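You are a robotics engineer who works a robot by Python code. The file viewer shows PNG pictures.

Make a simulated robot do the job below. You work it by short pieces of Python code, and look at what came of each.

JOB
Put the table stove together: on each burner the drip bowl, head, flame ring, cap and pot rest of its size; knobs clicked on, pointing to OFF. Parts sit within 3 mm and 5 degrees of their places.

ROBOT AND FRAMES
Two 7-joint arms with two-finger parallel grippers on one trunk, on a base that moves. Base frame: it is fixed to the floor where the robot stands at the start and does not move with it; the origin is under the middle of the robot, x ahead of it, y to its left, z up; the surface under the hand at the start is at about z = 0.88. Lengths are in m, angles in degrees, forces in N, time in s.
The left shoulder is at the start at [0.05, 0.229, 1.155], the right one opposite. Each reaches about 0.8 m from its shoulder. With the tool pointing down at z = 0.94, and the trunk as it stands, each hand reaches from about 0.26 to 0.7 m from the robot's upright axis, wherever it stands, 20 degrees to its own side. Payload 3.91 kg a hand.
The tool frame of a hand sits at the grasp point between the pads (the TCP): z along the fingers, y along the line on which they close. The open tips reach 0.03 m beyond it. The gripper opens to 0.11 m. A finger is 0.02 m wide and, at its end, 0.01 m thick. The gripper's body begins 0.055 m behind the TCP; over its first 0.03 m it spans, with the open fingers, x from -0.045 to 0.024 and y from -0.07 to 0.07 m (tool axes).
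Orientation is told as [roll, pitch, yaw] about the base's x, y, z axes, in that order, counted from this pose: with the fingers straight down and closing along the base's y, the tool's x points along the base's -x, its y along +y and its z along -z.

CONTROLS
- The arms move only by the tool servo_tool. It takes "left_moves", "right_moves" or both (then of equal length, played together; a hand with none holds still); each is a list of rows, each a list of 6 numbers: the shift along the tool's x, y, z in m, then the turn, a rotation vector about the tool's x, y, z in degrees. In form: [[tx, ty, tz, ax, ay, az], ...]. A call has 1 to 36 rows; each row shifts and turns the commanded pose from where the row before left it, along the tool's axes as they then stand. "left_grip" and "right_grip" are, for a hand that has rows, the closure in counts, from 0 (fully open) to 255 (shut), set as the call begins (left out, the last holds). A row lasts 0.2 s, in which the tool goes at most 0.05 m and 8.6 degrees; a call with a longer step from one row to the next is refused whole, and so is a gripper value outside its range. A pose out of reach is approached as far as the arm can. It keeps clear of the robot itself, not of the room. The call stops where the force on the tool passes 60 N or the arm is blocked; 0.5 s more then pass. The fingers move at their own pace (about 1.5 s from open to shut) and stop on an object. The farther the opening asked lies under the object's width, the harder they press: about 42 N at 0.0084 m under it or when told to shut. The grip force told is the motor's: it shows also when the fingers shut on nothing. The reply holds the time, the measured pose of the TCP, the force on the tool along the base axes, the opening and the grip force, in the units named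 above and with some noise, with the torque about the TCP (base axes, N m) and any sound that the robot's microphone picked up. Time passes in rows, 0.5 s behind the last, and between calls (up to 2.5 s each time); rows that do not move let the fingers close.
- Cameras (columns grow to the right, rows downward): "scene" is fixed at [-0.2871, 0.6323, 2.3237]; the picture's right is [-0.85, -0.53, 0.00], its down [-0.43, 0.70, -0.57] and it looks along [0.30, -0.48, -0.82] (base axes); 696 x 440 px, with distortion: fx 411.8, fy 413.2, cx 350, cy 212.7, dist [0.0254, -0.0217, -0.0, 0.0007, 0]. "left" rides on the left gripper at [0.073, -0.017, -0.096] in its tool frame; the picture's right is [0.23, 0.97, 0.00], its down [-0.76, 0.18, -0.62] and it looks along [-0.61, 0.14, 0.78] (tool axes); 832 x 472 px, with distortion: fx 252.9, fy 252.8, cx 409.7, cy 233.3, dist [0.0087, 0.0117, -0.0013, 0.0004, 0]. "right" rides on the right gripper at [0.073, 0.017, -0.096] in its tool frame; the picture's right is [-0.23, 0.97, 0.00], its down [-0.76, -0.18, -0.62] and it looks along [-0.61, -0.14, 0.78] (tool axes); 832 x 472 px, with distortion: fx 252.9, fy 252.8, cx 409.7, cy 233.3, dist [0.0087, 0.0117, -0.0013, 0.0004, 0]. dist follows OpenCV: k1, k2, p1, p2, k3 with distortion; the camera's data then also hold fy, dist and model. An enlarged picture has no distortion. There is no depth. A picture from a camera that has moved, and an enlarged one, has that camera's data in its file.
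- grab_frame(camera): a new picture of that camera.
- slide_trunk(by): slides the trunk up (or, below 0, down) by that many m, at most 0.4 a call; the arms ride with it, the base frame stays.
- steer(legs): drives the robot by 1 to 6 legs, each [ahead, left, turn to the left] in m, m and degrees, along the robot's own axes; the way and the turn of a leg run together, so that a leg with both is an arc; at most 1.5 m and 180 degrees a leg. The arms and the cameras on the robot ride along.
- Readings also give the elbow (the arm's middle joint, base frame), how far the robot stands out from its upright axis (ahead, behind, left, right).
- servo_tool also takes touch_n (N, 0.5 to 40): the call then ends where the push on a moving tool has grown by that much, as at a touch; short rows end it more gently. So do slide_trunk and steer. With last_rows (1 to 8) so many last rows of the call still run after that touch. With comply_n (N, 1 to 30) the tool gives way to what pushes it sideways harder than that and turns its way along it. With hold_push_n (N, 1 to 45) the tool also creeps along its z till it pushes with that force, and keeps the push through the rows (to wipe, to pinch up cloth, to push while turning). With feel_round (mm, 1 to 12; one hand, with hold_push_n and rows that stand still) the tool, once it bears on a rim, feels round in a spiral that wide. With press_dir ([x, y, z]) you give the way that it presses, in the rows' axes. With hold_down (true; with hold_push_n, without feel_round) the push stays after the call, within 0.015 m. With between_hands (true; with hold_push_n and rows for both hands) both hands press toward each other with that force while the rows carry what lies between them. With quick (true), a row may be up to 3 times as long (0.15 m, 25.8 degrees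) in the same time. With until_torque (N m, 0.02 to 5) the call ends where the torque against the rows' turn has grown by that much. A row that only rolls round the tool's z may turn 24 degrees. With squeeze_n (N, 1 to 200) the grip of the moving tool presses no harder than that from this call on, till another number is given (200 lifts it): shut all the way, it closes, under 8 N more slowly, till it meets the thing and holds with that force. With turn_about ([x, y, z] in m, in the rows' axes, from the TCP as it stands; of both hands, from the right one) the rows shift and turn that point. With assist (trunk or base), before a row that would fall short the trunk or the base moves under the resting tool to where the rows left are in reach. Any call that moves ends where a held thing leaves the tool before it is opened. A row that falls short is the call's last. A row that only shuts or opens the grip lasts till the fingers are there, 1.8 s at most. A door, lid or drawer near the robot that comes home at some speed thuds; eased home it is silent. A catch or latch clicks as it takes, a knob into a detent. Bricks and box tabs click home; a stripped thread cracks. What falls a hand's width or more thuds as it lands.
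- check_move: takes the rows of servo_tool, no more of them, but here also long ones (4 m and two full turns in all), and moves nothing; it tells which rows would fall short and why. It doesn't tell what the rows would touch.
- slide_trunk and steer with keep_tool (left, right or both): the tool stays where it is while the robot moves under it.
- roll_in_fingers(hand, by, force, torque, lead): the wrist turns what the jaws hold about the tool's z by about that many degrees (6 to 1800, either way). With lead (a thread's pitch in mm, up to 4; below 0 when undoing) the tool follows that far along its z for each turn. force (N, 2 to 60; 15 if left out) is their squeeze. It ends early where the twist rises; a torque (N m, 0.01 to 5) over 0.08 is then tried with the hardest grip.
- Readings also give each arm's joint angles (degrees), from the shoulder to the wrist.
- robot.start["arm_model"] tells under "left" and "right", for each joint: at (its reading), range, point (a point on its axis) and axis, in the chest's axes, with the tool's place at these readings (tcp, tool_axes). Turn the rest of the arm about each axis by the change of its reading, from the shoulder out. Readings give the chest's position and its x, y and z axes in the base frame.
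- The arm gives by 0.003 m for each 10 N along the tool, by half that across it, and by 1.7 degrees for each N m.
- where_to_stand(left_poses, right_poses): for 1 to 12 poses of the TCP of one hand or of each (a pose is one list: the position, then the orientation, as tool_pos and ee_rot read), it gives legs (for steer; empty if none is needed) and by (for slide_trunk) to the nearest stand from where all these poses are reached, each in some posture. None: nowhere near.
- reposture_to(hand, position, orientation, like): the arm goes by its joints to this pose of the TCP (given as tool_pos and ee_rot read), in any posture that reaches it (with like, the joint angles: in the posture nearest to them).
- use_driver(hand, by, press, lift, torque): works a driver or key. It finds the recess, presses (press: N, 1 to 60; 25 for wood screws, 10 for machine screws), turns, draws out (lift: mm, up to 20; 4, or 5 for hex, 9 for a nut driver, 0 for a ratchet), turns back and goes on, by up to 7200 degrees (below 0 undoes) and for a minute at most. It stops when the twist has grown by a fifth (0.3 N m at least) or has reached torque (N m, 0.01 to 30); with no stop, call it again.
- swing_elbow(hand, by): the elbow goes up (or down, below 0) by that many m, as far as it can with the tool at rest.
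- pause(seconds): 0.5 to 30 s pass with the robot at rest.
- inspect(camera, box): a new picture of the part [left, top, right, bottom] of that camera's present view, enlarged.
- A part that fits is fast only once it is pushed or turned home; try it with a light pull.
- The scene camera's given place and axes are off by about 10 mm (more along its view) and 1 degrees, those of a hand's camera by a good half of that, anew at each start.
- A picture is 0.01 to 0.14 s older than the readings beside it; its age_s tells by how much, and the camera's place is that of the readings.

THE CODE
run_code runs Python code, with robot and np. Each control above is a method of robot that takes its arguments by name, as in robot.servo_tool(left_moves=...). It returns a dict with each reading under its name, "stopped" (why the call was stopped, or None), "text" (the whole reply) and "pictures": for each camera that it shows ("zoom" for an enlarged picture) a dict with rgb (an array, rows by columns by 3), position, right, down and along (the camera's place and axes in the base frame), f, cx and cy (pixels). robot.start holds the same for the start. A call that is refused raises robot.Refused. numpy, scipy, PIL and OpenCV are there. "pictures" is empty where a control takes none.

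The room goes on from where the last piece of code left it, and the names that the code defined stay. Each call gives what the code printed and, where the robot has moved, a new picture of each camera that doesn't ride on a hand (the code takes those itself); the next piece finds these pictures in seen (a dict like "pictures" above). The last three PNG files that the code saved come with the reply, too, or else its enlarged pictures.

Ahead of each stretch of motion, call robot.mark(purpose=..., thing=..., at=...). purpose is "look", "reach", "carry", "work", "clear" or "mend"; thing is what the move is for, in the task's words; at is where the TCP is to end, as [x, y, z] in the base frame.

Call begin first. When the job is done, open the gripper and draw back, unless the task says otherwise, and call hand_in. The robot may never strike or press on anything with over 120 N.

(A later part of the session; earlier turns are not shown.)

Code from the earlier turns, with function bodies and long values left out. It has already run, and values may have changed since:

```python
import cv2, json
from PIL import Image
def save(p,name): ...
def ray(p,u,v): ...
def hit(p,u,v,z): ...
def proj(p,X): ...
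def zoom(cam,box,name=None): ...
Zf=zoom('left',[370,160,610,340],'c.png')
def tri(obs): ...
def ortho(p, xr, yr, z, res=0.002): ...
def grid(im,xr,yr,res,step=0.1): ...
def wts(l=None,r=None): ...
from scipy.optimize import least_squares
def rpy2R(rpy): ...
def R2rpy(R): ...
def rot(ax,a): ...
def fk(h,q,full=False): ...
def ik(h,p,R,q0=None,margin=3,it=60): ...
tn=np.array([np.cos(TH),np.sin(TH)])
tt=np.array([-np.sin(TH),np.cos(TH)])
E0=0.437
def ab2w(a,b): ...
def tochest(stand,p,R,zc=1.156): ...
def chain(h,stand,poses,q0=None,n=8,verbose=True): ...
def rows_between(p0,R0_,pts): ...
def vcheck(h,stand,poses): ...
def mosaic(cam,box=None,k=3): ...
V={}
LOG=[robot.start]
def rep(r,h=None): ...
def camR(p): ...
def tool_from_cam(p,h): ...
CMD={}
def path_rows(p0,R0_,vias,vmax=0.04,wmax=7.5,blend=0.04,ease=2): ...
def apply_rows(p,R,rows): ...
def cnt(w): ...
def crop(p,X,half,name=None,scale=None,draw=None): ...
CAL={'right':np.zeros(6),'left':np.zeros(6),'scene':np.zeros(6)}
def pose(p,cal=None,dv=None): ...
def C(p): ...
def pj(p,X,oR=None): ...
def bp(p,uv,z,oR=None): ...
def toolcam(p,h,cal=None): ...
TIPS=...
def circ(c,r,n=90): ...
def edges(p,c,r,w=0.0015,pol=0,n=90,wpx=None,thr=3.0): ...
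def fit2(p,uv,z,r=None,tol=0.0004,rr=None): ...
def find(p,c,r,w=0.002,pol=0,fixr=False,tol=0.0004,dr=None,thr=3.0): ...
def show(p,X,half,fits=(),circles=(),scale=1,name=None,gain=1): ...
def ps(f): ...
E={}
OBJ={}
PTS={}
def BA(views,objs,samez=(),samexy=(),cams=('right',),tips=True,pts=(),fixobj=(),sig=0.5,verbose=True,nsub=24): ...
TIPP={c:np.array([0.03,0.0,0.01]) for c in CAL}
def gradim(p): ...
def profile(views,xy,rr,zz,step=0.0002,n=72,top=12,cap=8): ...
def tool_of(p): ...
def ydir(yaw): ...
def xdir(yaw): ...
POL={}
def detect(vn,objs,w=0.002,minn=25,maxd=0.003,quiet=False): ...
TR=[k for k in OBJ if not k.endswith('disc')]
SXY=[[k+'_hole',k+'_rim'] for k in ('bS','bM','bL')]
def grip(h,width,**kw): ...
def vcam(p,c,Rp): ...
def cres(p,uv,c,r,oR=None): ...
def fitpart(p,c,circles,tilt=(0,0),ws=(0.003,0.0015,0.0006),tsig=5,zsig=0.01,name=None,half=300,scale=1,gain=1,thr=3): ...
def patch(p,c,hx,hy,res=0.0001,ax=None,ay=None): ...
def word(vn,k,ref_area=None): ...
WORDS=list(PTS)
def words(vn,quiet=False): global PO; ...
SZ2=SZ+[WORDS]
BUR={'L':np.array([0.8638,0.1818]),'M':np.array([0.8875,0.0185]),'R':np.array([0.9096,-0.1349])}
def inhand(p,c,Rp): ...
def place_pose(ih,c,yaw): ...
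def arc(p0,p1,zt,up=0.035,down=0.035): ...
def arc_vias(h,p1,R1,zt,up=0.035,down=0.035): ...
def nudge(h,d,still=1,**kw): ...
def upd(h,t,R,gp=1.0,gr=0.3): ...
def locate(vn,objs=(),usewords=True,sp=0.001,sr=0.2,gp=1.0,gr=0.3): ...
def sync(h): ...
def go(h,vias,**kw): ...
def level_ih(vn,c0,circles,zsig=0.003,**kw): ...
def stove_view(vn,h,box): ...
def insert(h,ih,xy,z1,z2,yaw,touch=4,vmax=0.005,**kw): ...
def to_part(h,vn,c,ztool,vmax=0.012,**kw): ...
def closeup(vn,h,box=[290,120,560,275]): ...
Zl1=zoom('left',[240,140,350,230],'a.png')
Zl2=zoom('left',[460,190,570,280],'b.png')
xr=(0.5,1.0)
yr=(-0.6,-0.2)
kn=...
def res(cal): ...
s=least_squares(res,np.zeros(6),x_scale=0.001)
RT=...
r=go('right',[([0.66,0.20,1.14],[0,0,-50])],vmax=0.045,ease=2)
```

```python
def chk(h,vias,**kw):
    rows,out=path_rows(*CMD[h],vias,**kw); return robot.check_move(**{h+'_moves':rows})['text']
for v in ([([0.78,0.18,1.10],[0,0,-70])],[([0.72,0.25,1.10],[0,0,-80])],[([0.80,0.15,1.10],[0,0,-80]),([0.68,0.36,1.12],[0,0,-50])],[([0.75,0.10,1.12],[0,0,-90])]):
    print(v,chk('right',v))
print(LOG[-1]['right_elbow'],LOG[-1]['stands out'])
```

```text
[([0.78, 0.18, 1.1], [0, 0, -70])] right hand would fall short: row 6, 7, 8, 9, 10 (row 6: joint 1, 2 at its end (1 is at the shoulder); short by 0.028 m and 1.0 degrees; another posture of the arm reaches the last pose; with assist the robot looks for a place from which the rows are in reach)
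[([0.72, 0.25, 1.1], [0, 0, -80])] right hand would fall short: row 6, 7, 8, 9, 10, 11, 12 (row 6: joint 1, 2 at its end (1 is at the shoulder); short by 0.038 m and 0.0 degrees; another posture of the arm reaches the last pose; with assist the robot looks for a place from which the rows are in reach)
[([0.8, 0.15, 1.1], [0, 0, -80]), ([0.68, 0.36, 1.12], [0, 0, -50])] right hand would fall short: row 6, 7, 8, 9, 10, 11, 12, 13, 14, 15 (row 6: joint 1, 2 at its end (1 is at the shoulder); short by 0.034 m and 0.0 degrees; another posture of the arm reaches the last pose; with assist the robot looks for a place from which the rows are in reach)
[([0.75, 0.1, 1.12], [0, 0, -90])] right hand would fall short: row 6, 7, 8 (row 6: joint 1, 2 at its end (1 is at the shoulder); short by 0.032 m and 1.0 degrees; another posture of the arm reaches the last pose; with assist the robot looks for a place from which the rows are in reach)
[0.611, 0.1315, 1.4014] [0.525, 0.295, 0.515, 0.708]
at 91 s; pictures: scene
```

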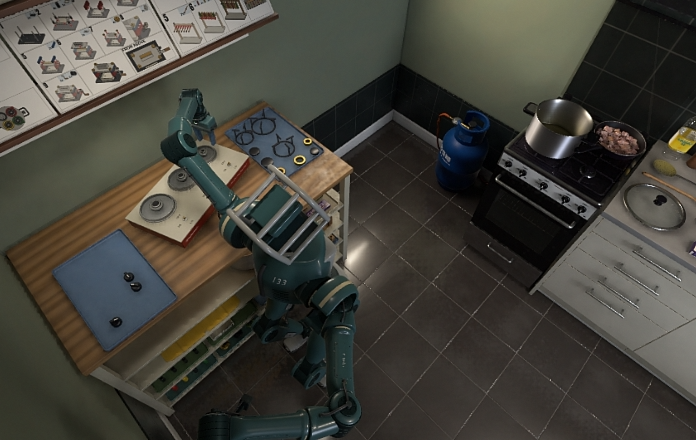

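```python
def vcheck(h,stand,poses):
    r=LOG[-1]; p0=np.array(r[h+'_tool_pos']);R0_=rpy2R(r[h+'_ee_rot']); ch=np.array(r['chest position']); Rz=np.array(r['chest axes']).T
    pts=[]
    for n,p,rpy in poses:
        pc,Rc=tochest(stand,p,rpy2R(rpy)); pts.append((Rz@pc+[ch[0],ch[1],1.156],Rz@Rc))
    print(robot.check_move(**{h+'_moves':rows_between(p0,R0_,pts)})['text'])
stA=[*ab2w(-0.335,0.233),-92]; stB=[*ab2w(-0.29,0.09),-102.4]; print(stA,stB)
def P_(k,z,y): 
    xy=RT[k] if k in RT else BUR[k]
    return (k,[xy[0],xy[1],z],[0,0,y])
pa=[('mid',[0.53,-0.33,1.08],[0,0,-10]),P_('ringL',0.915,30),P_('ringL',1.03,30),P_('L',1.04,70),P_('L',1.0,70),P_('capL',1.04,40),P_('capL',0.915,40),P_('L',1.04,70),P_('ringM',1.04,40)]
chain('left',stA,pa); vcheck('left',stA,pa)
pb=[('mid',[0.53,-0.33,1.08],[0,0,-10]),P_('ringM',0.915,40),P_('M',1.04,70),P_('capM',0.915,50),P_('M',1.04,70),P_('ringS',0.915,30),P_('R',1.04,60),P_('capS',0.915,30),P_('R',1.04,60)]
chain('left',stB,pb); vcheck('left',stB,pb)
```

```text
[np.float64(0.14965390362001085), np.float64(0.2056616374808207), -92] [np.float64(0.16289700436015842), np.float64(0.05633441195651682), -102.4]
mid       err 0.0/0.0 d 0.514 [105.  55. -93.  73. -84. 102. -80.] elbow z 1.21
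ringL     err 0.0/0.0 d 0.566 [ 88.  46. -97.  52. -86.  82. -52.] elbow z 1.14
ringL     err 0.0/0.2 d 0.567 [100.  46. -96.  51. -86.  95. -53.] elbow z 1.19
L         err 0.2/0.2 d 0.494 [ 100.  132.  -75.   80. -101.  111.  -74.] elbow z 1.13
L         err 0.0/0.0 d 0.490 [ 103.  134.  -82.   81. -102.  106.  -74.] elbow z 1.11
capL      err 0.2/0.2 d 0.544 [104.  67. -97.  62. -88.  98. -53.] elbow z 1.19
capL      err 0.0/0.0 d 0.541 [  90.   68. -101.   63.  -85.   81.  -53.] elbow z 1.15
L         err 0.1/0.2 d 0.494 [ 96. 133. -75.  80. -98. 108. -73.] elbow z 1.14
ringM     err 0.1/0.1 d 0.485 [ 98.  70. -87.  82. -89. 101. -35.] elbow z 1.17
every row is in reach
mid       err 0.1/0.6 d 0.346 [109.  96. -85. 119. -80. 112. -63.] elbow z 1.15
ringM     err 0.0/0.0 d 0.329 [  98.  116. -105.  122.  -97.   85.  -30.] elbow z 1.13
M         err 0.1/2.7 d 0.520 [  99.  141.  -71.   71. -105.  111.  -82.] elbow z 1.13
capM      err 0.1/0.1 d 0.492 [ 119.  110. -115.   80. -100.   91.  -56.] elbow z 1.10
M         err 0.0/0.1 d 0.520 [ 100.  141.  -70.   71. -107.  112.  -82.] elbow z 1.12
ringS     err 0.0/0.2 d 0.513 [ 109.   72. -127.   73.  -79.   74.  -49.] elbow z 1.18
R         err 0.2/0.2 d 0.546 [ 106.  119.  -73.   61. -113.  112.  -82.] elbow z 1.12
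capS      err 0.1/0.1 d 0.465 [ 110.   75. -125.   88.  -84.   75.  -36.] elbow z 1.18
R         err 0.0/0.2 d 0.546 [ 105.  119.  -73.   61. -112.  112.  -81.] elbow z 1.13
every row is in reach
at 91 s; pictures: scene
```

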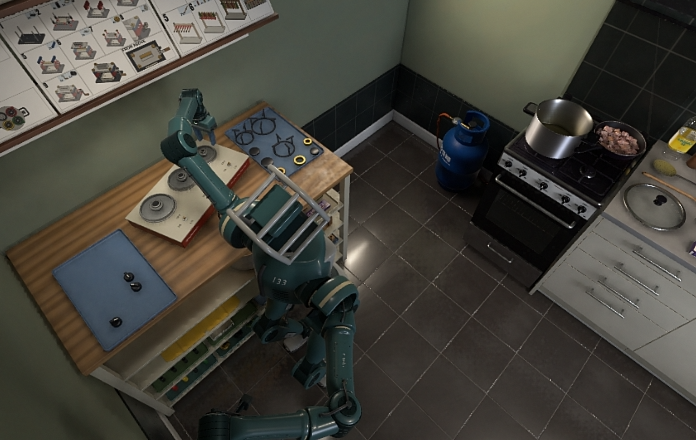

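```python
robot.mark(purpose='reach',thing='large flame ring',at=[0.56,-0.385,0.915])
r=robot.steer(legs=[[0.068,0.12,0.0],[0,0,-169.5],[0.012,0.066,0]]); rep(r)
q=np.array(r['chest position'][:2]); print('a,b',q@tn-E0,q@tt)
L1=robot.grab_frame(camera='left')['pictures']['left']; save(L1,'a.png')
```

```text
left pos [0.4141, -0.2946, 1.1731] rot [-0.1, 0.1, -93.8] F [-0.5, 0.0, -0.3] T [-0.01, -0.01, 0.05] w 0.1101 gf 0.0 q [110.7, 49.1, -81.6, 83.6, -78.1, 115.1, -141.7]
right pos [-0.4903, 0.3377, 1.1575] rot [-0.1, 0.1, 108.4] F [0.3, -0.3, 0.8] T [0.02, 0.0, 0.02] w 0.0504 gf 0.0 q [-12.3, 146.6, -124.2, 83.4, 29.4, 76.8, -151.9]
{'stopped': None, 'time_s': 101.0, 'robot x, y, heading': [0.1524, 0.2044, -94.1], 'chest position': [0.1481, 0.2031, 1.153], 'stops so far': 1}
a,b -0.33596758052634024 0.23016444168311156
at 101 s; pictures: scene, a.png
```

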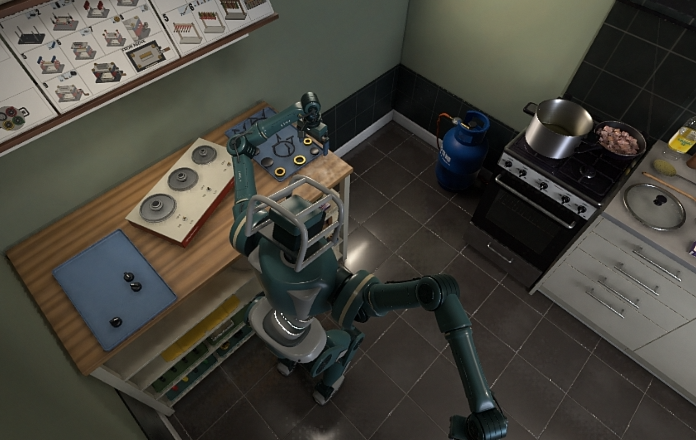

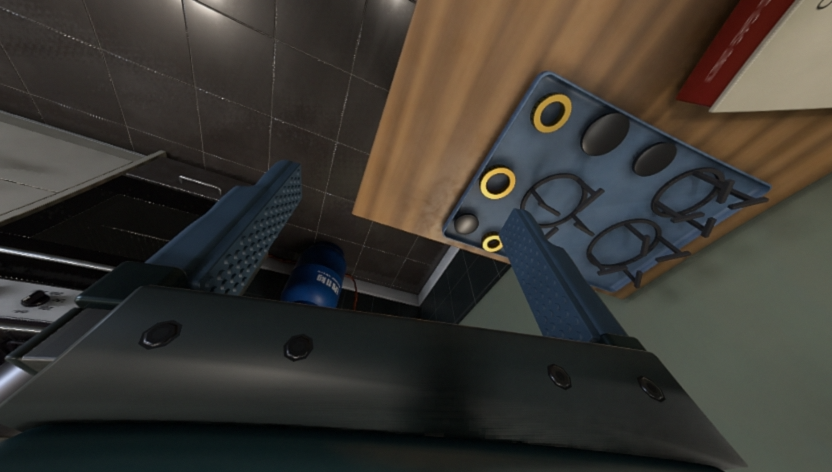

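```python
V['L1']=mosaic('left',[420,30,800,310],3)
sync('left')
robot.mark(purpose='reach',thing='large flame ring',at=[0.56,-0.385,0.915])
r=go('left',[([0.565,-0.38,1.04],[0,0,-12])],vmax=0.04,wmax=8)
V['L2']=mosaic('left',[100,0,760,320],3)
save(dict(rgb=cv2.resize(V['L2']['rgb'],None,fx=0.65,fy=0.65,interpolation=cv2.INTER_AREA)),'b.png')
save(dict(rgb=V['L1']['rgb']),'a.png')
```

```text
left pos [0.5652, -0.3783, 1.0393] rot [0.0, 0.0, -12.0] F [0.1, 0.9, 0.7] T [0.01, 0.05, 0.01] w 0.1101 gf 0.0 q [104.6, 51.4, -101.7, 56.3, -82.3, 94.8, -93.6]
{'stopped': None, 'time_s': 104.0, "left joints allow a turn about the tool's z of": [70.0, -270.0], 'robot x, y, heading': [0.1526, 0.2043, -94.1], 'chest position': [0.1491, 0.2034, 1.1526], 'stops so far': 1}
rows 13 cmd [ 0.565 -0.38   1.04 ] [  0.   0. -12.] cam-tcp [ 0.565  -0.3797  1.0408] [ -0.1    0.01 -12.02]
at 104 s; pictures: scene, b.png, a.png
```

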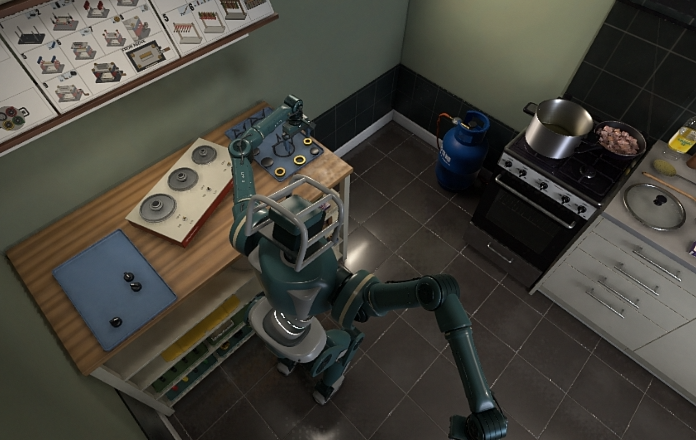

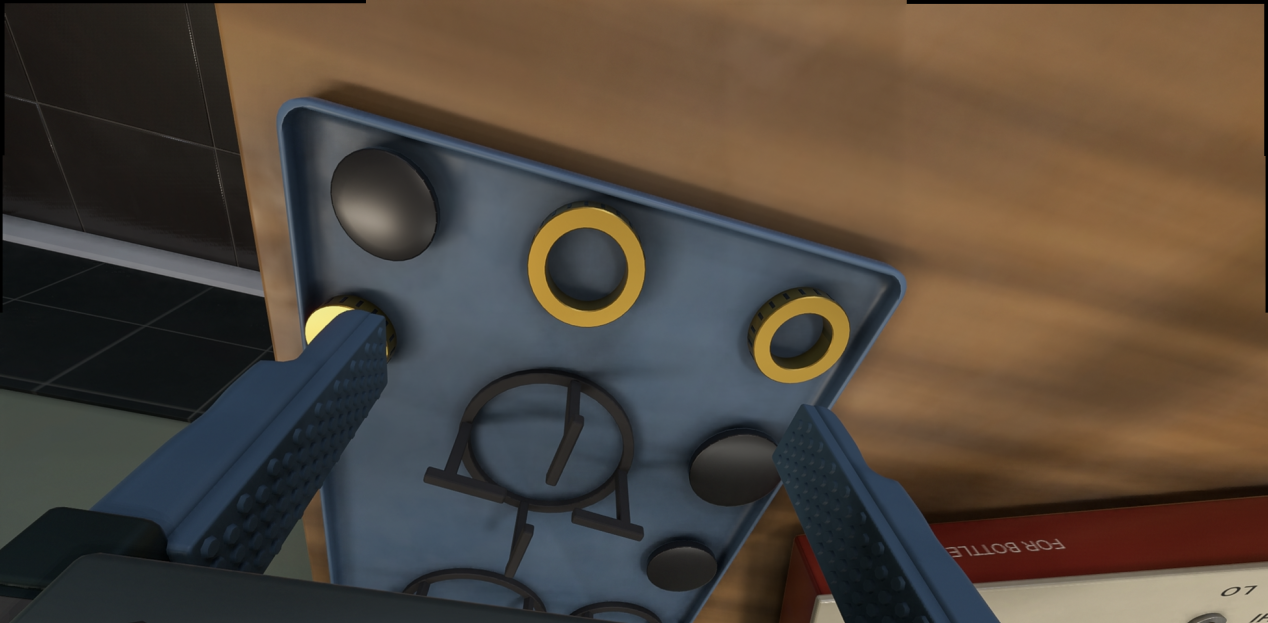

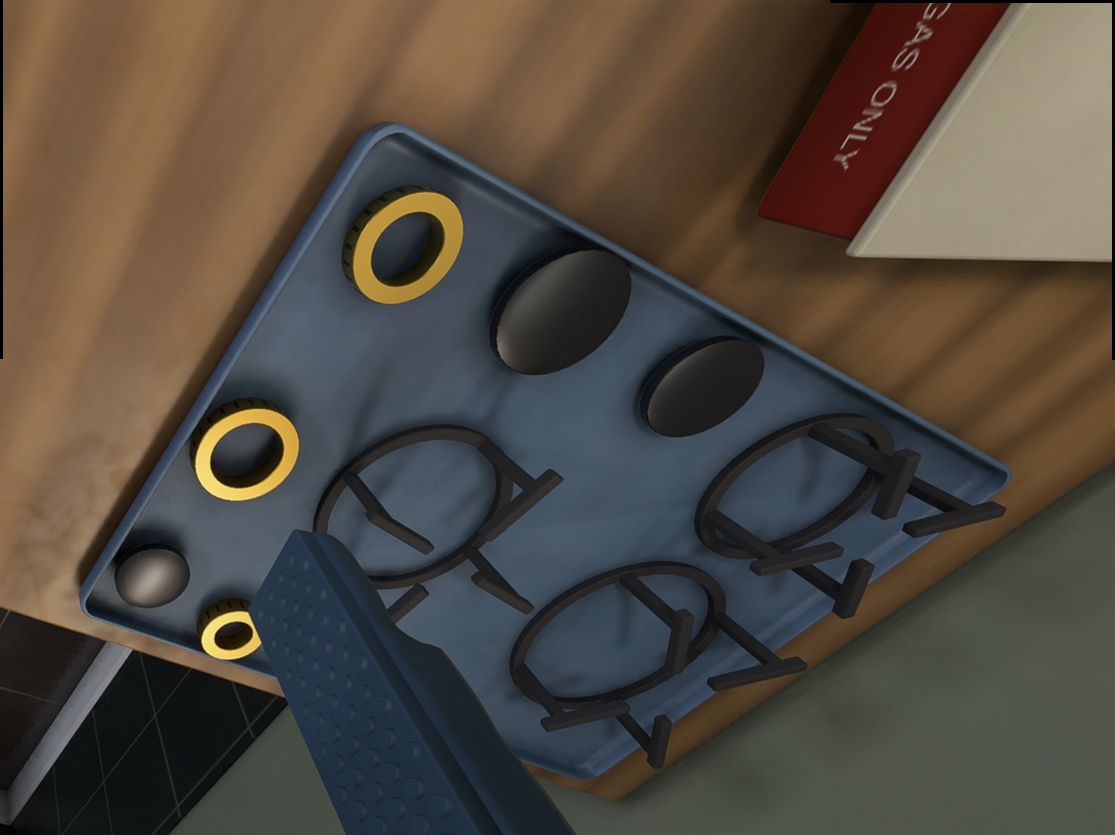

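```python
up=lambda u,v,s:((u+0.5)/s-0.5,(v+0.5)/s-0.5)
Xr={}
for k,a,b in [('rL',(247,453),(587,266)),('rM',(408,247),(802,339))]:
    Xr[k],e=tri([(C(V['L1']),*a),(C(V['L2']),*up(*b,0.65))]); print(k,Xr[k],e)
zr=Xr['rL'][2]; Xr['rS']=bp(V['L1'],(233,634),zr)[0]; print(Xr['rS'])
for k,ro in dict(rL=0.0265,rM=0.023,rS=0.0195).items():
    for nm,r_,pol in (('o',ro,-1),('i',ro-0.0075,1)):
        OBJ[k+nm]=np.r_[Xr[k],r_]; POL[k+nm]=pol
        for vn in ['L1','L2','R0','R35']:
            try: f=find(V[vn],Xr[k],r_,0.0025,pol,dr=0.0015,tol=0.0003,thr=8)
            except Exception: f=None
            if f is not None and f['n']<50: f=None
            E[(k+nm,vn)]=f; print(k+nm,vn,ps(f))
```

```text
rL [ 0.5695 -0.3844  0.8957] [1.5, 1.5]
rM [ 0.6025 -0.2763  0.897 ] [1.0, 1.0]
[ 0.6091 -0.5049  0.8957]
rLo L1 c [ 0.5714 -0.3859  0.8957] r 0.0268 n 82 rms 0.06
rLo L2 c [ 0.5705 -0.3853  0.8957] r 0.0269 n 79 rms 0.03
rLo R0 none
rLo R35 none
rLi L1 c [ 0.5714 -0.3859  0.8957] r 0.0190 n 82 rms 0.05
rLi L2 c [ 0.5705 -0.3853  0.8957] r 0.0193 n 77 rms 0.03
rLi R0 none
rLi R35 none
rMo L1 c [ 0.6037 -0.2774  0.897 ] r 0.0231 n 81 rms 0.06
rMo L2 c [ 0.6032 -0.2767  0.897 ] r 0.0232 n 74 rms 0.05
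rMo R0 c [ 0.6044 -0.2786  0.897 ] r 0.0232 n 90 rms 0.10
rMo R35 c [ 0.6012 -0.2782  0.897 ] r 0.0235 n 56 rms 0.12
rMi L1 c [ 0.6037 -0.2774  0.897 ] r 0.0155 n 79 rms 0.04
rMi L2 c [ 0.6032 -0.2767  0.897 ] r 0.0156 n 68 rms 0.05
rMi R0 c [ 0.6044 -0.2786  0.897 ] r 0.0154 n 87 rms 0.10
rMi R35 c [ 0.6012 -0.2783  0.897 ] r 0.0151 n 90 rms 0.08
rSo L1 c [ 0.6096 -0.5061  0.8957] r 0.0199 n 66 rms 0.10
rSo L2 none
rSo R0 c [ 0.6109 -0.5083  0.8957] r 0.0200 n 59 rms 0.10
rSo R35 none
rSi L1 c [ 0.6096 -0.5062  0.8957] r 0.0119 n 85 rms 0.08
rSi L2 none
rSi R0 c [ 0.6105 -0.5085  0.8957] r 0.0118 n 67 rms 0.11
rSi R35 none
at 104 s; pictures: none, as the robot has not moved
```

```python
RG=['rLo','rLi','rMo','rMi','rSo','rSi']
for k in RG:
    f=E[(k,'L1')]; OBJ[k]=np.r_[f['c'],f['r']]
VB2=['R0','R1','R2','R3','R4','R7','R12','R16','R35','L0','L1','L2']
SXY4=SXY+[[k+'o',k+'i'] for k in ('rL','rM','rS')]; SZ4=SZ2+[RG]
BA(VB2,TR+RG,samez=SZ4,samexy=SXY4,pts=WORDS,cams=('right','left'),verbose=False)
for k in RG: print(k,OBJ[k])
for v in ('R35','L0','L1','L2'): print(v,V[v]['dv'][:3]*1000,np.degrees(V[v]['dv'][3:]))
print(PTS['OFF_L'],PTS['OFF_M'],PTS['OFF_R'])
profile(['L1','L2','R0','R35'],OBJ['rMo'][:2],(0.012,0.026),(0.88,0.90),top=6,cap=20)
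Xc={}
for k,a,b in [('cL',(562,312),(736,468)),('cM',(703,387),(681,567)),('cS',(152,578),(383,204))]:
    Xc[k],e=tri([(C(V['L1']),*a),(C(V['L2']),*up(*b,0.65))]); print(k,Xc[k],e)
ims=[show(V[vn],Xc[k],(110,90),scale=1.5,gain=2.2) for k,vn in [('cL','L1'),('cM','L1'),('cM','L2'),('cL','R0'),('cM','R0'),('cM','R35')]]
Image.fromarray(np.vstack([np.hstack(ims[:3]),np.hstack(ims[3:])])).save('a.png')
u,v=proj(C({**robot.grab_frame(camera='left')['pictures']['left'],'cam':'left'}),Xc['cM'])[0]
z=zoom('left',[int(u-69),int(v-45),int(u+69),int(v+33)]); save(dict(rgb=(z['rgb']*2.0).clip(0,255).astype(np.uint8)),'b.png')
```

```text
right dt mm [ 6.06 -3.98  1.98] dr [-0.455  0.571  0.03 ] tip [0.0279 0.0007 0.0099] sd [0.16 1.18 1.49] [0.05 0.05 0.05] [1.89 0.13 0.1 ]
left dt mm [-0.14 -1.67  7.38] dr [0.34  0.02  0.086] tip [0.029  0.0011 0.0097] sd [0.26 1.2  1.56] [0.09 0.09 0.06] [1.94 0.43 0.13]
cost 84.9 worst [('rMi', 'R35', np.float64(1.2)), ('rMo', 'R35', np.float64(0.9)), ('OFF_R', 'R0', np.float64(0.5)), ('rMi', 'L2', np.float64(0.5)), ('rLi', 'L1', np.float64(0.5))]
rLo [ 0.5694 -0.3846  0.8991  0.0265]
rLi [ 0.5694 -0.3846  0.8991  0.019 ]
rMo [ 0.6023 -0.2771  0.8991  0.0231]
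rMi [ 0.6022 -0.2772  0.8992  0.0154]
rSo [ 0.6073 -0.5039  0.8991  0.0197]
rSi [ 0.6072 -0.504   0.8991  0.0118]
R35 [ 0.2956 -0.0927 -0.0038] [-0.1177 -0.0154  0.1219]
L0 [-0.4598  0.0308  0.0864] [0.0089 0.0337 0.0203]
L1 [-0.383  -0.064   0.3144] [-0.0079  0.0353 -0.034 ]
L2 [ 0.4264  0.4195 -0.4764] [ 0.045  -0.0099 -0.0001]
[0.766  0.168  0.9516] [0.7896 0.005  0.9516] [ 0.8118 -0.1487  0.9516]
[((15.2), (899.0), (19.1)), ((23.2), (898.8), (17.0)), ((23.4), (885.8), (9.0)), ((19.8), (891.6), (8.1)), ((14.2), (887.6), (7.7)), ((16.0), (884.4), (7.2))]
cL [ 0.6901 -0.2917  0.8937] [0.9, 0.9]
cM [ 0.7839 -0.3141  0.8938] [0.0, 0.0]
cS [ 0.5439 -0.4702  0.8978] [0.7, 0.7]
at 104 s; pictures: a.png, b.png
```

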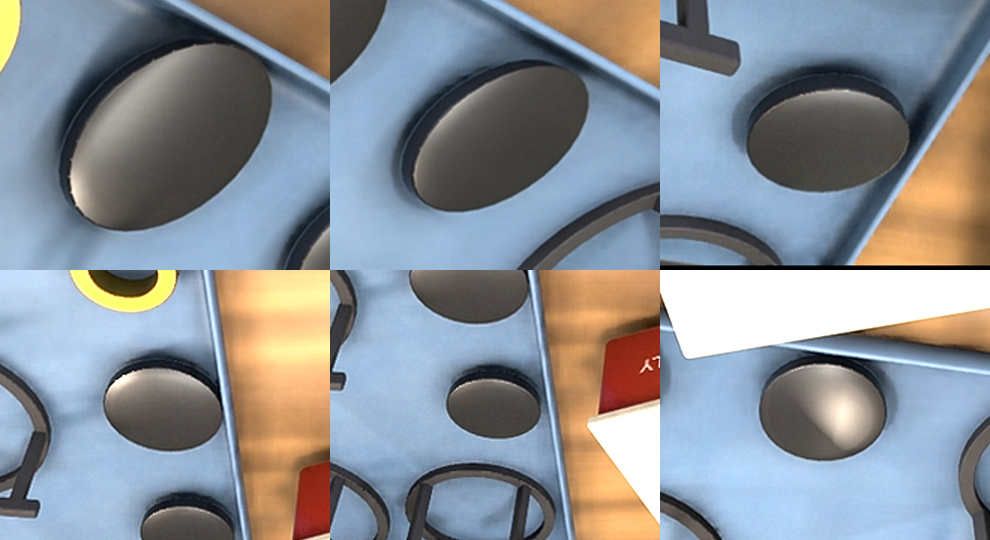

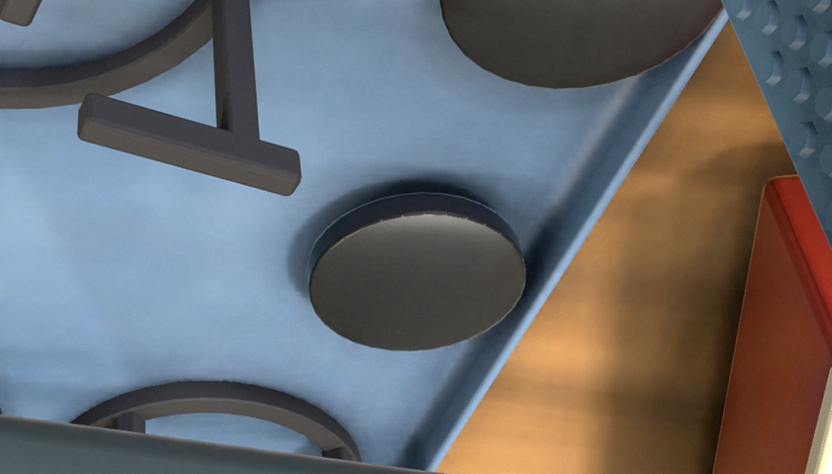

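```python
upd('left',*tool_of(V['L2']),gp=0.6)
RING={k:[(ro,0,-1),(ri,0,1)] for k,(ro,ri) in dict(L=(0.0266,0.0191),M=(0.0231,0.0156),S=(0.0196,0.0121)).items()}
g=OBJ['rLo'][:3].copy(); g[2]=0.919
robot.mark(purpose='reach',thing='large flame ring',at=g.tolist())
r=go('left',[(g+[0,0,0.04],[0,0,-12]),(g,[0,0,-12])],width=0.068,vmax=0.025,blend=0.02,ease=3)
LB=[270,120,540,275]
tp,tR=closeup('L3','left',LB); ih=level_ih('L3',OBJ['rLo'][:3],RING['L'],name='a.png',half=(330,220),scale=0.8); print(ih)
Zl3=zoom('left',[295,150,433,228],'b.png'); Zl4=zoom('left',[420,180,558,258],'c.png')
```

```text
left pos [0.5684, -0.3846, 0.9184] rot [0.0, 0.0, -12.0] F [0.3, 0.3, -0.2] T [-0.03, -0.01, 0.01] w 0.0684 gf 0.0 q [92.0, 51.1, -104.4, 55.5, -81.6, 80.1, -94.4]
{'stopped': None, 'time_s': 106.1, "left joints allow a turn about the tool's z of": [70.0, -270.0], 'robot x, y, heading': [0.1527, 0.2043, -94.1], 'chest position': [0.1494, 0.2035, 1.1562], 'stops so far': 1}
rows 8 cmd [ 0.5694 -0.3846  0.919 ] [  0.   0. -12.] cam-tcp [ 0.5683 -0.3841  0.9189] [ -0.04  -0.03 -12.05]
part c [ 0.5703 -0.3848  0.899 ] tilt [-0. -0.] inl [(66, 80, 0.01), (70, 72, -0.08)]
(array([-0.0021, -0.0003,  0.0199]), array([-0.0004, -0.0007, -1.    ]))
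at 106 s; pictures: scene, a.png, b.png, c.png
```

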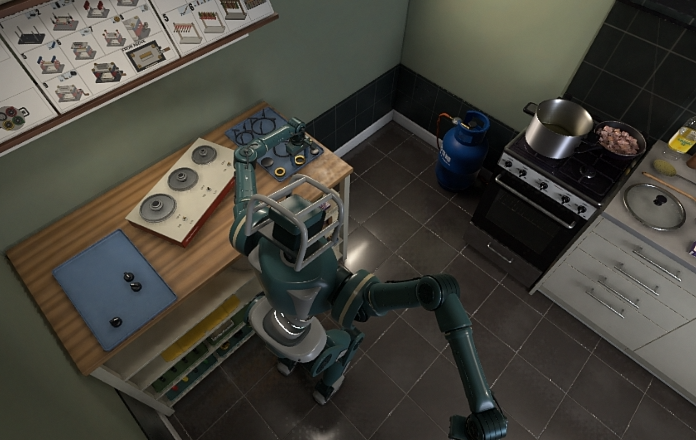

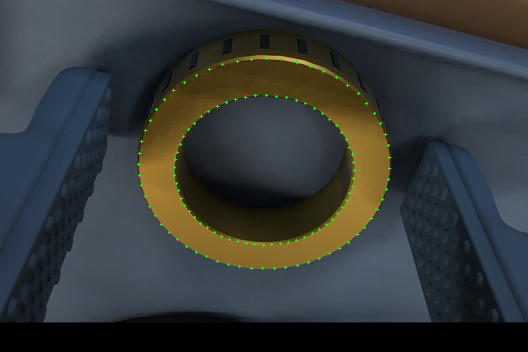

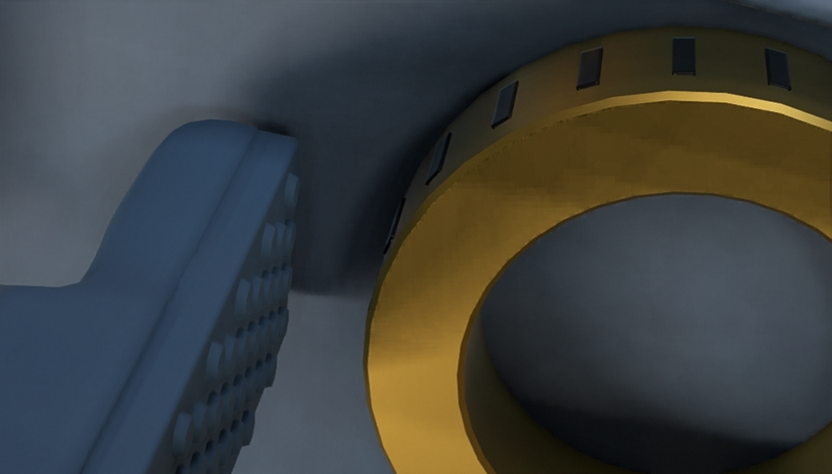

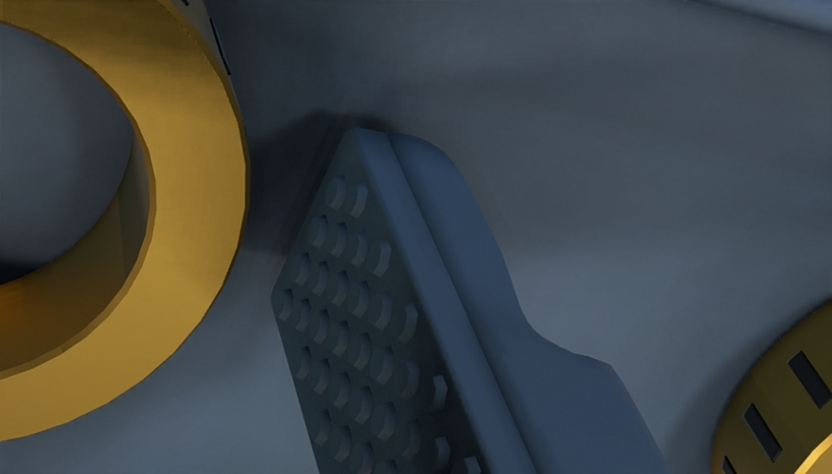

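```python
TIPS['left']+=[(Zl3,(299,137),[0.01,-0.0342,0.03]),(Zl4,(352,126),[0.01,0.0342,0.03]),(Zl4,(271,298),[-0.01,0.0342,0.03])]
for p,uv,X in TIPS['left']: print(bp(p,uv,TIPP['left'][0],toolcam(p,'left')))
r=grip('left',0.03)
assert r['left_gripper_force']>20 and r['left_width']>0.048
tp,tR=closeup('L4','left',LB); IH=level_ih('L4',tp+tR@(ih[0]*[1,0,1]),RING['L'],zsig=0.001); print(IH)
upd('left',tp,tR,gp=0.5)
tgt,Rt=place_pose(IH,[*BUR['L'],1.003],70)
robot.mark(purpose='carry',thing='large flame ring',at=(tgt-[0,0,0.013]).tolist())
p0,R0_=CMD['left']
r=go('left',[(p0+[0,0,0.045],R0_),(p0+[0.04,0.085,0.11],[0,0,2]),(tgt+[-0.04,-0.07,0.03],[0,0,62]),(tgt+[0,0,0.02],Rt),(tgt,Rt)],vmax=0.04,blend=0.02,ease=3)
stove_view('L5','left',[200,0,800,300])
tp,tR=tool_of(V['L5']); c,Rp=fitpart(V['L5'],tp+tR@IH[0],RING['L'],tsig=0.3,zsig=0.001); print('offset mm',((c[:2]-BUR['L'])*1000).round(1),inhand(V['L5'],c,Rp))
print('rim',ps(find(V['L5'],np.r_[BUR['L'],0.9668],0.063,0.002,0,dr=0.0006)))
print('head',ps(find(V['L5'],np.r_[BUR['L'],0.983],0.014,0.002,1,dr=0.0003)))
show(V['L5'],c-[0,0,0.02],(560,350),circles=[([*BUR['L'],0.983],0.014),([*BUR['L'],0.9762],0.0257)],name='a.png',gain=1.2,scale=0.8);
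```

```text
[[ 0.0096 -0.0561  0.029 ]]
[[-0.0095 -0.056   0.029 ]]
[[0.0098 0.0563 0.029 ]]
[[-0.0098  0.0559  0.029 ]]
[[ 0.0097 -0.0352  0.029 ]]
[[0.0096 0.0352 0.029 ]]
[[-0.0099  0.0351  0.029 ]]
left pos [0.5683, -0.3847, 0.9184] rot [0.0, 0.0, -12.0] F [0.3, 0.0, -0.6] T [0.0, 0.02, 0.01] w 0.0533 gf 42.1 q [92.0, 51.1, -104.4, 55.5, -81.6, 80.1, -94.4]
{'stopped': None, 'time_s': 106.6, "left joints allow a turn about the tool's z of": [70.0, -270.0], 'robot x, y, heading': [0.1526, 0.2043, -94.1], 'chest position': [0.1495, 0.2034, 1.1562], 'stops so far': 1}
part c [ 0.5697 -0.3847  0.8988] tilt [-0. -0.] inl [(63, 80, -0.02), (68, 73, -0.04)]
(array([-0.0015, -0.0002,  0.0201]), array([-0.0003, -0.001 , -1.    ]))
left pos [0.8635, 0.1815, 1.0254] rot [0.0, -0.2, 69.9] F [0.8, 0.6, -0.8] T [-0.03, 0.03, -0.01] w 0.0532 gf 42.4 q [82.7, 138.5, -80.0, 79.3, -85.7, 96.1, -74.5]
{'stopped': None, 'time_s': 111.2, "left joints allow a turn about the tool's z of": [90.0, -250.0], 'robot x, y, heading': [0.1526, 0.2043, -94.1], 'chest position': [0.1492, 0.2025, 1.1506], 'stops so far': 1}
rows 21 cmd [0.8636 0.18   1.0231] [-0.06 -0.02 70.  ] cam-tcp [0.8644 0.18   1.0244] [-0.03 -0.22 69.8 ]
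L5  OFF_L [ 2.6 -1.6] HI_L [ 3.  -1.9] LO_L [ 3.2 -1.5]
L5 dv [-1.4  0.8  0.8] [0.15 0.17 0.02] cost 2.2 n 0 3 tcp [0.8627 0.181  1.0253] [ 0.18 -0.3  69.82]
   err vs cmd mm [-0.9  1.   2.2]
part c [0.8633 0.1824 1.0052] tilt [0.31 0.02] inl [(73, 83, 0.02), (78, 78, 0.01)]
offset mm [-1.   1.1] (array([-0.0015, -0.0002,  0.0202]), array([-0.0004,  0.0009, -1.    ]))
rim c [0.8634 0.1828 0.9668] r 0.0630 n 75 rms 0.05
head c [0.8636 0.1812 0.983 ] r 0.0139 n 50 rms 0.03
at 111 s; pictures: scene, a.png
```

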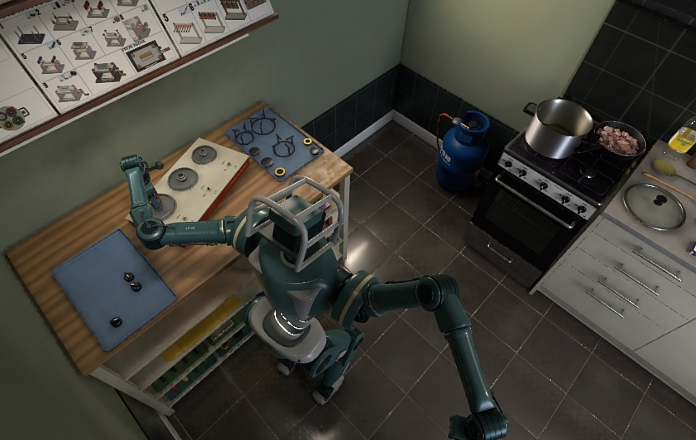

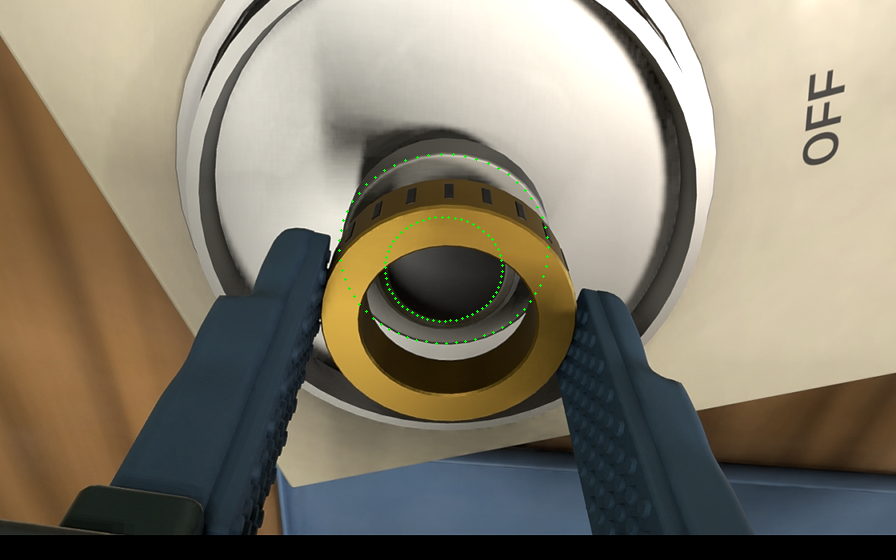

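```python
def lower(h,d,dz1,dz,touch=5,vmax=0.005):
    """correct sideways by d during the first dz1, then go straight down to dz in all"""
    p0,Rn=CMD[h]; d=np.r_[d,0]
    return go(h,[(p0+d-[0,0,dz1],Rn),(p0+d-[0,0,dz],Rn)],vmax=vmax,ease=1,blend=0.002,touch_n=touch)
HP={'L':np.array([0.8636,0.1812])}
r=lower('left',0.7*(HP['L']-c[:2]),0.004,c[2]-0.987)
stove_view('L6','left',[200,0,800,300])
tp,tR=tool_of(V['L6']); c,Rp=fitpart(V['L6'],tp+tR@IH[0],RING['L'],tsig=0.3,zsig=0.001); print('offset mm',((c[:2]-BUR['L'])*1000).round(1),inhand(V['L6'],c,Rp))
print('head',ps(find(V['L6'],np.r_[BUR['L'],0.983],0.014,0.002,1,dr=0.0003)))
show(V['L6'],c-[0,0,0.01],(400,280),name='a.png',gain=1.2,scale=0.8);
```

```text
left pos [0.8637, 0.1808, 1.0099] rot [0.0, -0.1, 69.9] F [0.1, 0.5, 0.8] T [-0.02, -0.01, 0.02] w 0.0532 gf 42.6 q [83.7, 138.3, -82.4, 79.7, -86.1, 94.2, -74.3]
{'stopped': "stopped in row 5 (left hand): the force on the tool changed by as much as was asked; the commanded pose now lies on the row's line, as far along as the tool got", 'time_s': 113.0, "left joints allow a turn about the tool's z of": [90.0, -250.0], 'robot x, y, heading': [0.1526, 0.2043, -94.1], 'chest position': [0.149, 0.2025, 1.1505], 'stops so far': 1, 'stopped in row 5 (left hand)': "the force on the tool changed by as much as was asked; the commanded pose now lies on the row's line, as far along as the tool got"}
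rows 5 cmd [0.8643 0.1802 1.0103] [-0.03 -0.14 69.91] cam-tcp [0.865  0.1796 1.0107] [-0.15 -0.21 69.82]
L6  OFF_L [2.2 0.2] HI_L [ 2.4 -0. ] LO_L [2.5 0.1]
L6 dv [-1.5 -0.3  0.2] [-0.    0.15  0.02] cost 1.4 n 0 3 tcp [0.8632 0.1793 1.0109] [-0.01 -0.16 69.84]
   err vs cmd mm [-1.1 -0.9  0.6]
part c [0.8639 0.1807 0.9907] tilt [0.05 0.  ] inl [(60, 77, 0.15), (77, 77, -0.16)]
offset mm [-0.5 -0.6] (array([-0.0015, -0.0002,  0.0203]), array([-0.002 , -0.0005, -1.    ]))
head c [0.8636 0.1814 0.983 ] r 0.0140 n 90 rms 0.01
at 113 s; pictures: scene, a.png
```

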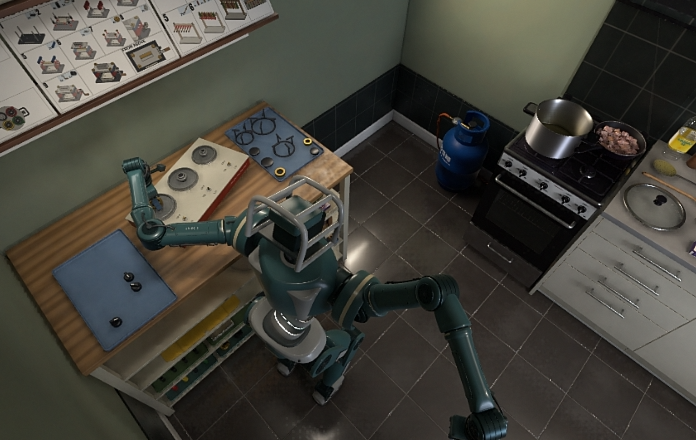

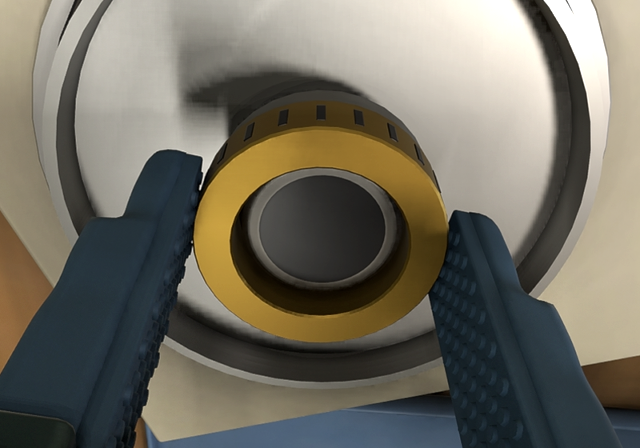

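```python
from scipy.optimize import minimize
for k,r_ in dict(cL=0.03,cM=0.026,cS=0.0225).items():
    for vn in ['L1','L2','R0','R35']:
        out=[]
        for z in (0.894,0.897):
            try: f=find(V[vn],np.r_[Xc[k][:2],z],r_,0.004,0,dr=0.002,tol=0.0003,thr=2)
            except Exception: f=None
            out.append(ps(f))
        print(k,vn,' | '.join(out))
```

```text
cL L1 c [ 0.6919 -0.293   0.894 ] r 0.0288 n 74 rms 0.12 | c [ 0.6895 -0.2925  0.897 ] r 0.0285 n 74 rms 0.12
cL L2 c [ 0.6921 -0.2914  0.894 ] r 0.0289 n 59 rms 0.11 | c [ 0.6896 -0.2926  0.897 ] r 0.0286 n 60 rms 0.11
cL R0 c [ 0.6922 -0.2939  0.894 ] r 0.0288 n 73 rms 0.11 | c [ 0.6895 -0.2924  0.897 ] r 0.0286 n 73 rms 0.11
cL R35 c [ 0.6868 -0.2954  0.894 ] r 0.0296 n 36 rms 0.14 | c [ 0.6879 -0.293   0.897 ] r 0.0293 n 33 rms 0.11
cM L1 c [ 0.7857 -0.3154  0.894 ] r 0.0253 n 79 rms 0.11 | c [ 0.7826 -0.3146  0.897 ] r 0.0251 n 80 rms 0.11
cM L2 c [ 0.7869 -0.3137  0.894 ] r 0.0255 n 68 rms 0.10 | c [ 0.7831 -0.3146  0.897 ] r 0.0252 n 69 rms 0.10
cM R0 c [ 0.7858 -0.3162  0.894 ] r 0.0254 n 78 rms 0.11 | c [ 0.7825 -0.3145  0.897 ] r 0.0252 n 78 rms 0.11
cM R35 c [ 0.7825 -0.3172  0.894 ] r 0.0258 n 59 rms 0.07 | c [ 0.7823 -0.315   0.897 ] r 0.0252 n 64 rms 0.11
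cS L1 c [ 0.5462 -0.473   0.894 ] r 0.0221 n 71 rms 0.12 | c [ 0.545 -0.471  0.897] r 0.0219 n 70 rms 0.11
cS L2 c [ 0.5458 -0.4723  0.894 ] r 0.0221 n 78 rms 0.12 | c [ 0.5451 -0.4711  0.897 ] r 0.0218 n 78 rms 0.12
cS R0 c [ 0.5468 -0.4744  0.894 ] r 0.0219 n 70 rms 0.12 | c [ 0.5452 -0.4715  0.897 ] r 0.0217 n 75 rms 0.14
cS R35 none | none
at 113 s; pictures: none, as the robot has not moved
```

```python
CAPP={'L':np.array([0.6895,-0.2925,0.897]),'M':np.array([0.7827,-0.3146,0.897]),'S':np.array([0.5451,-0.4712,0.897])}
CAP={'L':[(0.0286,0,0)],'M':[(0.0251,0,0)],'S':[(0.0217,0,0)]}
robot.mark(purpose='clear',thing='large flame ring',at=(CMD['left'][0]+[0,0,0.03]).tolist())
r=grip('left',0.071)
g=CAPP['L'].copy(); g[2]=0.9185
robot.mark(purpose='reach',thing='large burner cap',at=g.tolist())
p0=CMD['left'][0]
r=go('left',[(p0+[0,0,0.03],[0,0,70]),(p0+[-0.02,-0.05,0.04],[0,0,71]),(g+[0.012,0.03,0.11],[0,0,77]),(g+[0,0,0.06],[0,0,77]),(g+[0,0,0.02],[0,0,77])],vmax=0.04,blend=0.02,ease=3)
tp,tR=closeup('L7','left',[270,100,540,255]); c,Rp=fitpart(V['L7'],CAPP['L'],CAP['L'],tsig=0.02,zsig=0.001,name='a.png',half=(330,220),gain=1.8,thr=2); print(inhand(V['L7'],c,Rp))
```

```text
left pos [0.8637, 0.1808, 1.0099] rot [0.0, -0.1, 69.9] F [-0.5, 1.1, 0.4] T [-0.03, -0.01, 0.02] w 0.071 gf 0.1 q [83.7, 138.4, -82.4, 79.7, -86.1, 94.2, -74.3]
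{'stopped': None, 'time_s': 113.5, "left joints allow a turn about the tool's z of": [90.0, -250.0], 'robot x, y, heading': [0.1526, 0.2043, -94.1], 'chest position': [0.1491, 0.2025, 1.1506], 'stops so far': 1}
left pos [0.6911, -0.2939, 0.9368] rot [0.0, 0.0, 76.9] F [-0.6, -0.3, 0.2] T [0.04, 0.02, -0.01] w 0.071 gf 0.0 q [65.9, 70.5, -59.9, 65.1, -100.2, 93.3, -16.9]
{'stopped': None, 'time_s': 117.5, "left joints allow a turn about the tool's z of": [150.0, -190.0], 'robot x, y, heading': [0.1526, 0.2043, -94.1], 'chest position': [0.1485, 0.2038, 1.1532], 'stops so far': 1}
rows 18 cmd [ 0.6895 -0.2925  0.9385] [ 0.  0. 77.] cam-tcp [ 0.6913 -0.2949  0.9365] [-0.    0.01 76.87]
part c [ 0.6894 -0.2948  0.8972] tilt [ 0. -0.] inl [(56, 78, -0.02)]
(array([0.0003, 0.0019, 0.0393]), array([ 0.0001, -0.0001, -1.    ]))
at 117 s; pictures: scene, a.png
```

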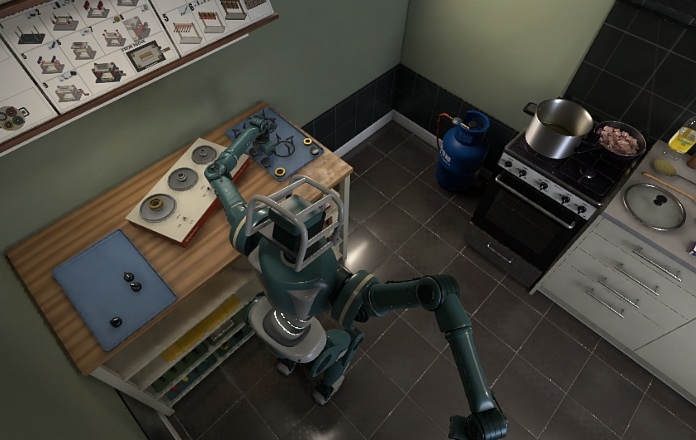

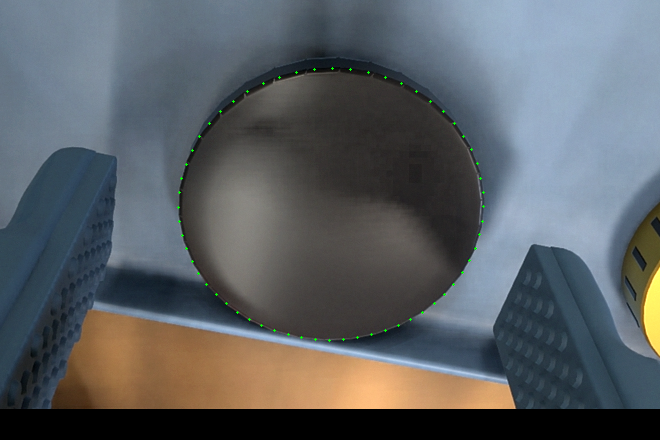

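```python
def down_to(h,ih,ztool,gain=0.7,vmax=0.01,**kw):
    p,R=CMD[h]; return go(h,[(p+R@np.r_[gain*ih[0][:2],ih[0][2]-ztool],R)],vmax=vmax,ease=1,**kw)
upd('left',tp,tR,gp=0.5)
r=down_to('left',inhand(V['L7'],c,Rp),0.0213)
tp,tR=closeup('L8','left',LB); ih=level_ih('L8',c,CAP['L'],zsig=0.001,thr=2); print(ih)
assert abs(ih[0][1])<0.002 and abs(ih[0][0])<0.003 and 0.019<ih[0][2]<0.0235
r=grip('left',0.035)
tp,tR=closeup('L9','left',LB); IH=level_ih('L9',tp+tR@(ih[0]*[1,0,1]),CAP['L'],zsig=0.001,thr=2,name='a.png',half=(330,220),gain=1.8); print(IH)
```

```text
left pos [0.6889, -0.2935, 0.9189] rot [0.0, 0.0, 77.3] F [0.1, 0.1, 0.3] T [0.01, 0.03, 0.03] w 0.071 gf 0.1 q [63.9, 70.3, -60.3, 65.2, -99.8, 90.9, -16.1]
{'stopped': None, 'time_s': 118.3, "left joints allow a turn about the tool's z of": [150.0, -190.0], 'robot x, y, heading': [0.1526, 0.2043, -94.1], 'chest position': [0.1485, 0.2038, 1.1532], 'stops so far': 1}
rows 3 cmd [ 0.6891 -0.2936  0.9195] [-0.    0.   76.96] cam-tcp [ 0.6899 -0.2939  0.9199] [ 0.01 -0.04 77.25]
part c [ 0.69   -0.293   0.8971] tilt [-0.  0.] inl [(55, 83, 0.03)]
(array([-0.001 ,  0.0001,  0.0229]), array([-0.0006,  0.0003, -1.    ]))
left pos [0.6889, -0.2934, 0.919] rot [0.1, 0.0, 77.3] F [-0.1, 0.2, 0.3] T [-0.04, 0.0, 0.02] w 0.0569 gf 41.6 q [63.9, 70.4, -60.3, 65.2, -99.7, 90.9, -16.1]
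{'stopped': None, 'time_s': 119.1, "left joints allow a turn about the tool's z of": [150.0, -190.0], 'robot x, y, heading': [0.1526, 0.2043, -94.1], 'chest position': [0.1484, 0.2038, 1.1532], 'stops so far': 1}
part c [ 0.6903 -0.2929  0.8977] tilt [-0. -0.] inl [(56, 80, -0.05)]
(array([-0.0011, -0.0003,  0.0224]), array([-0.0002,  0.0006, -1.    ]))
at 119 s; pictures: scene, a.png
```

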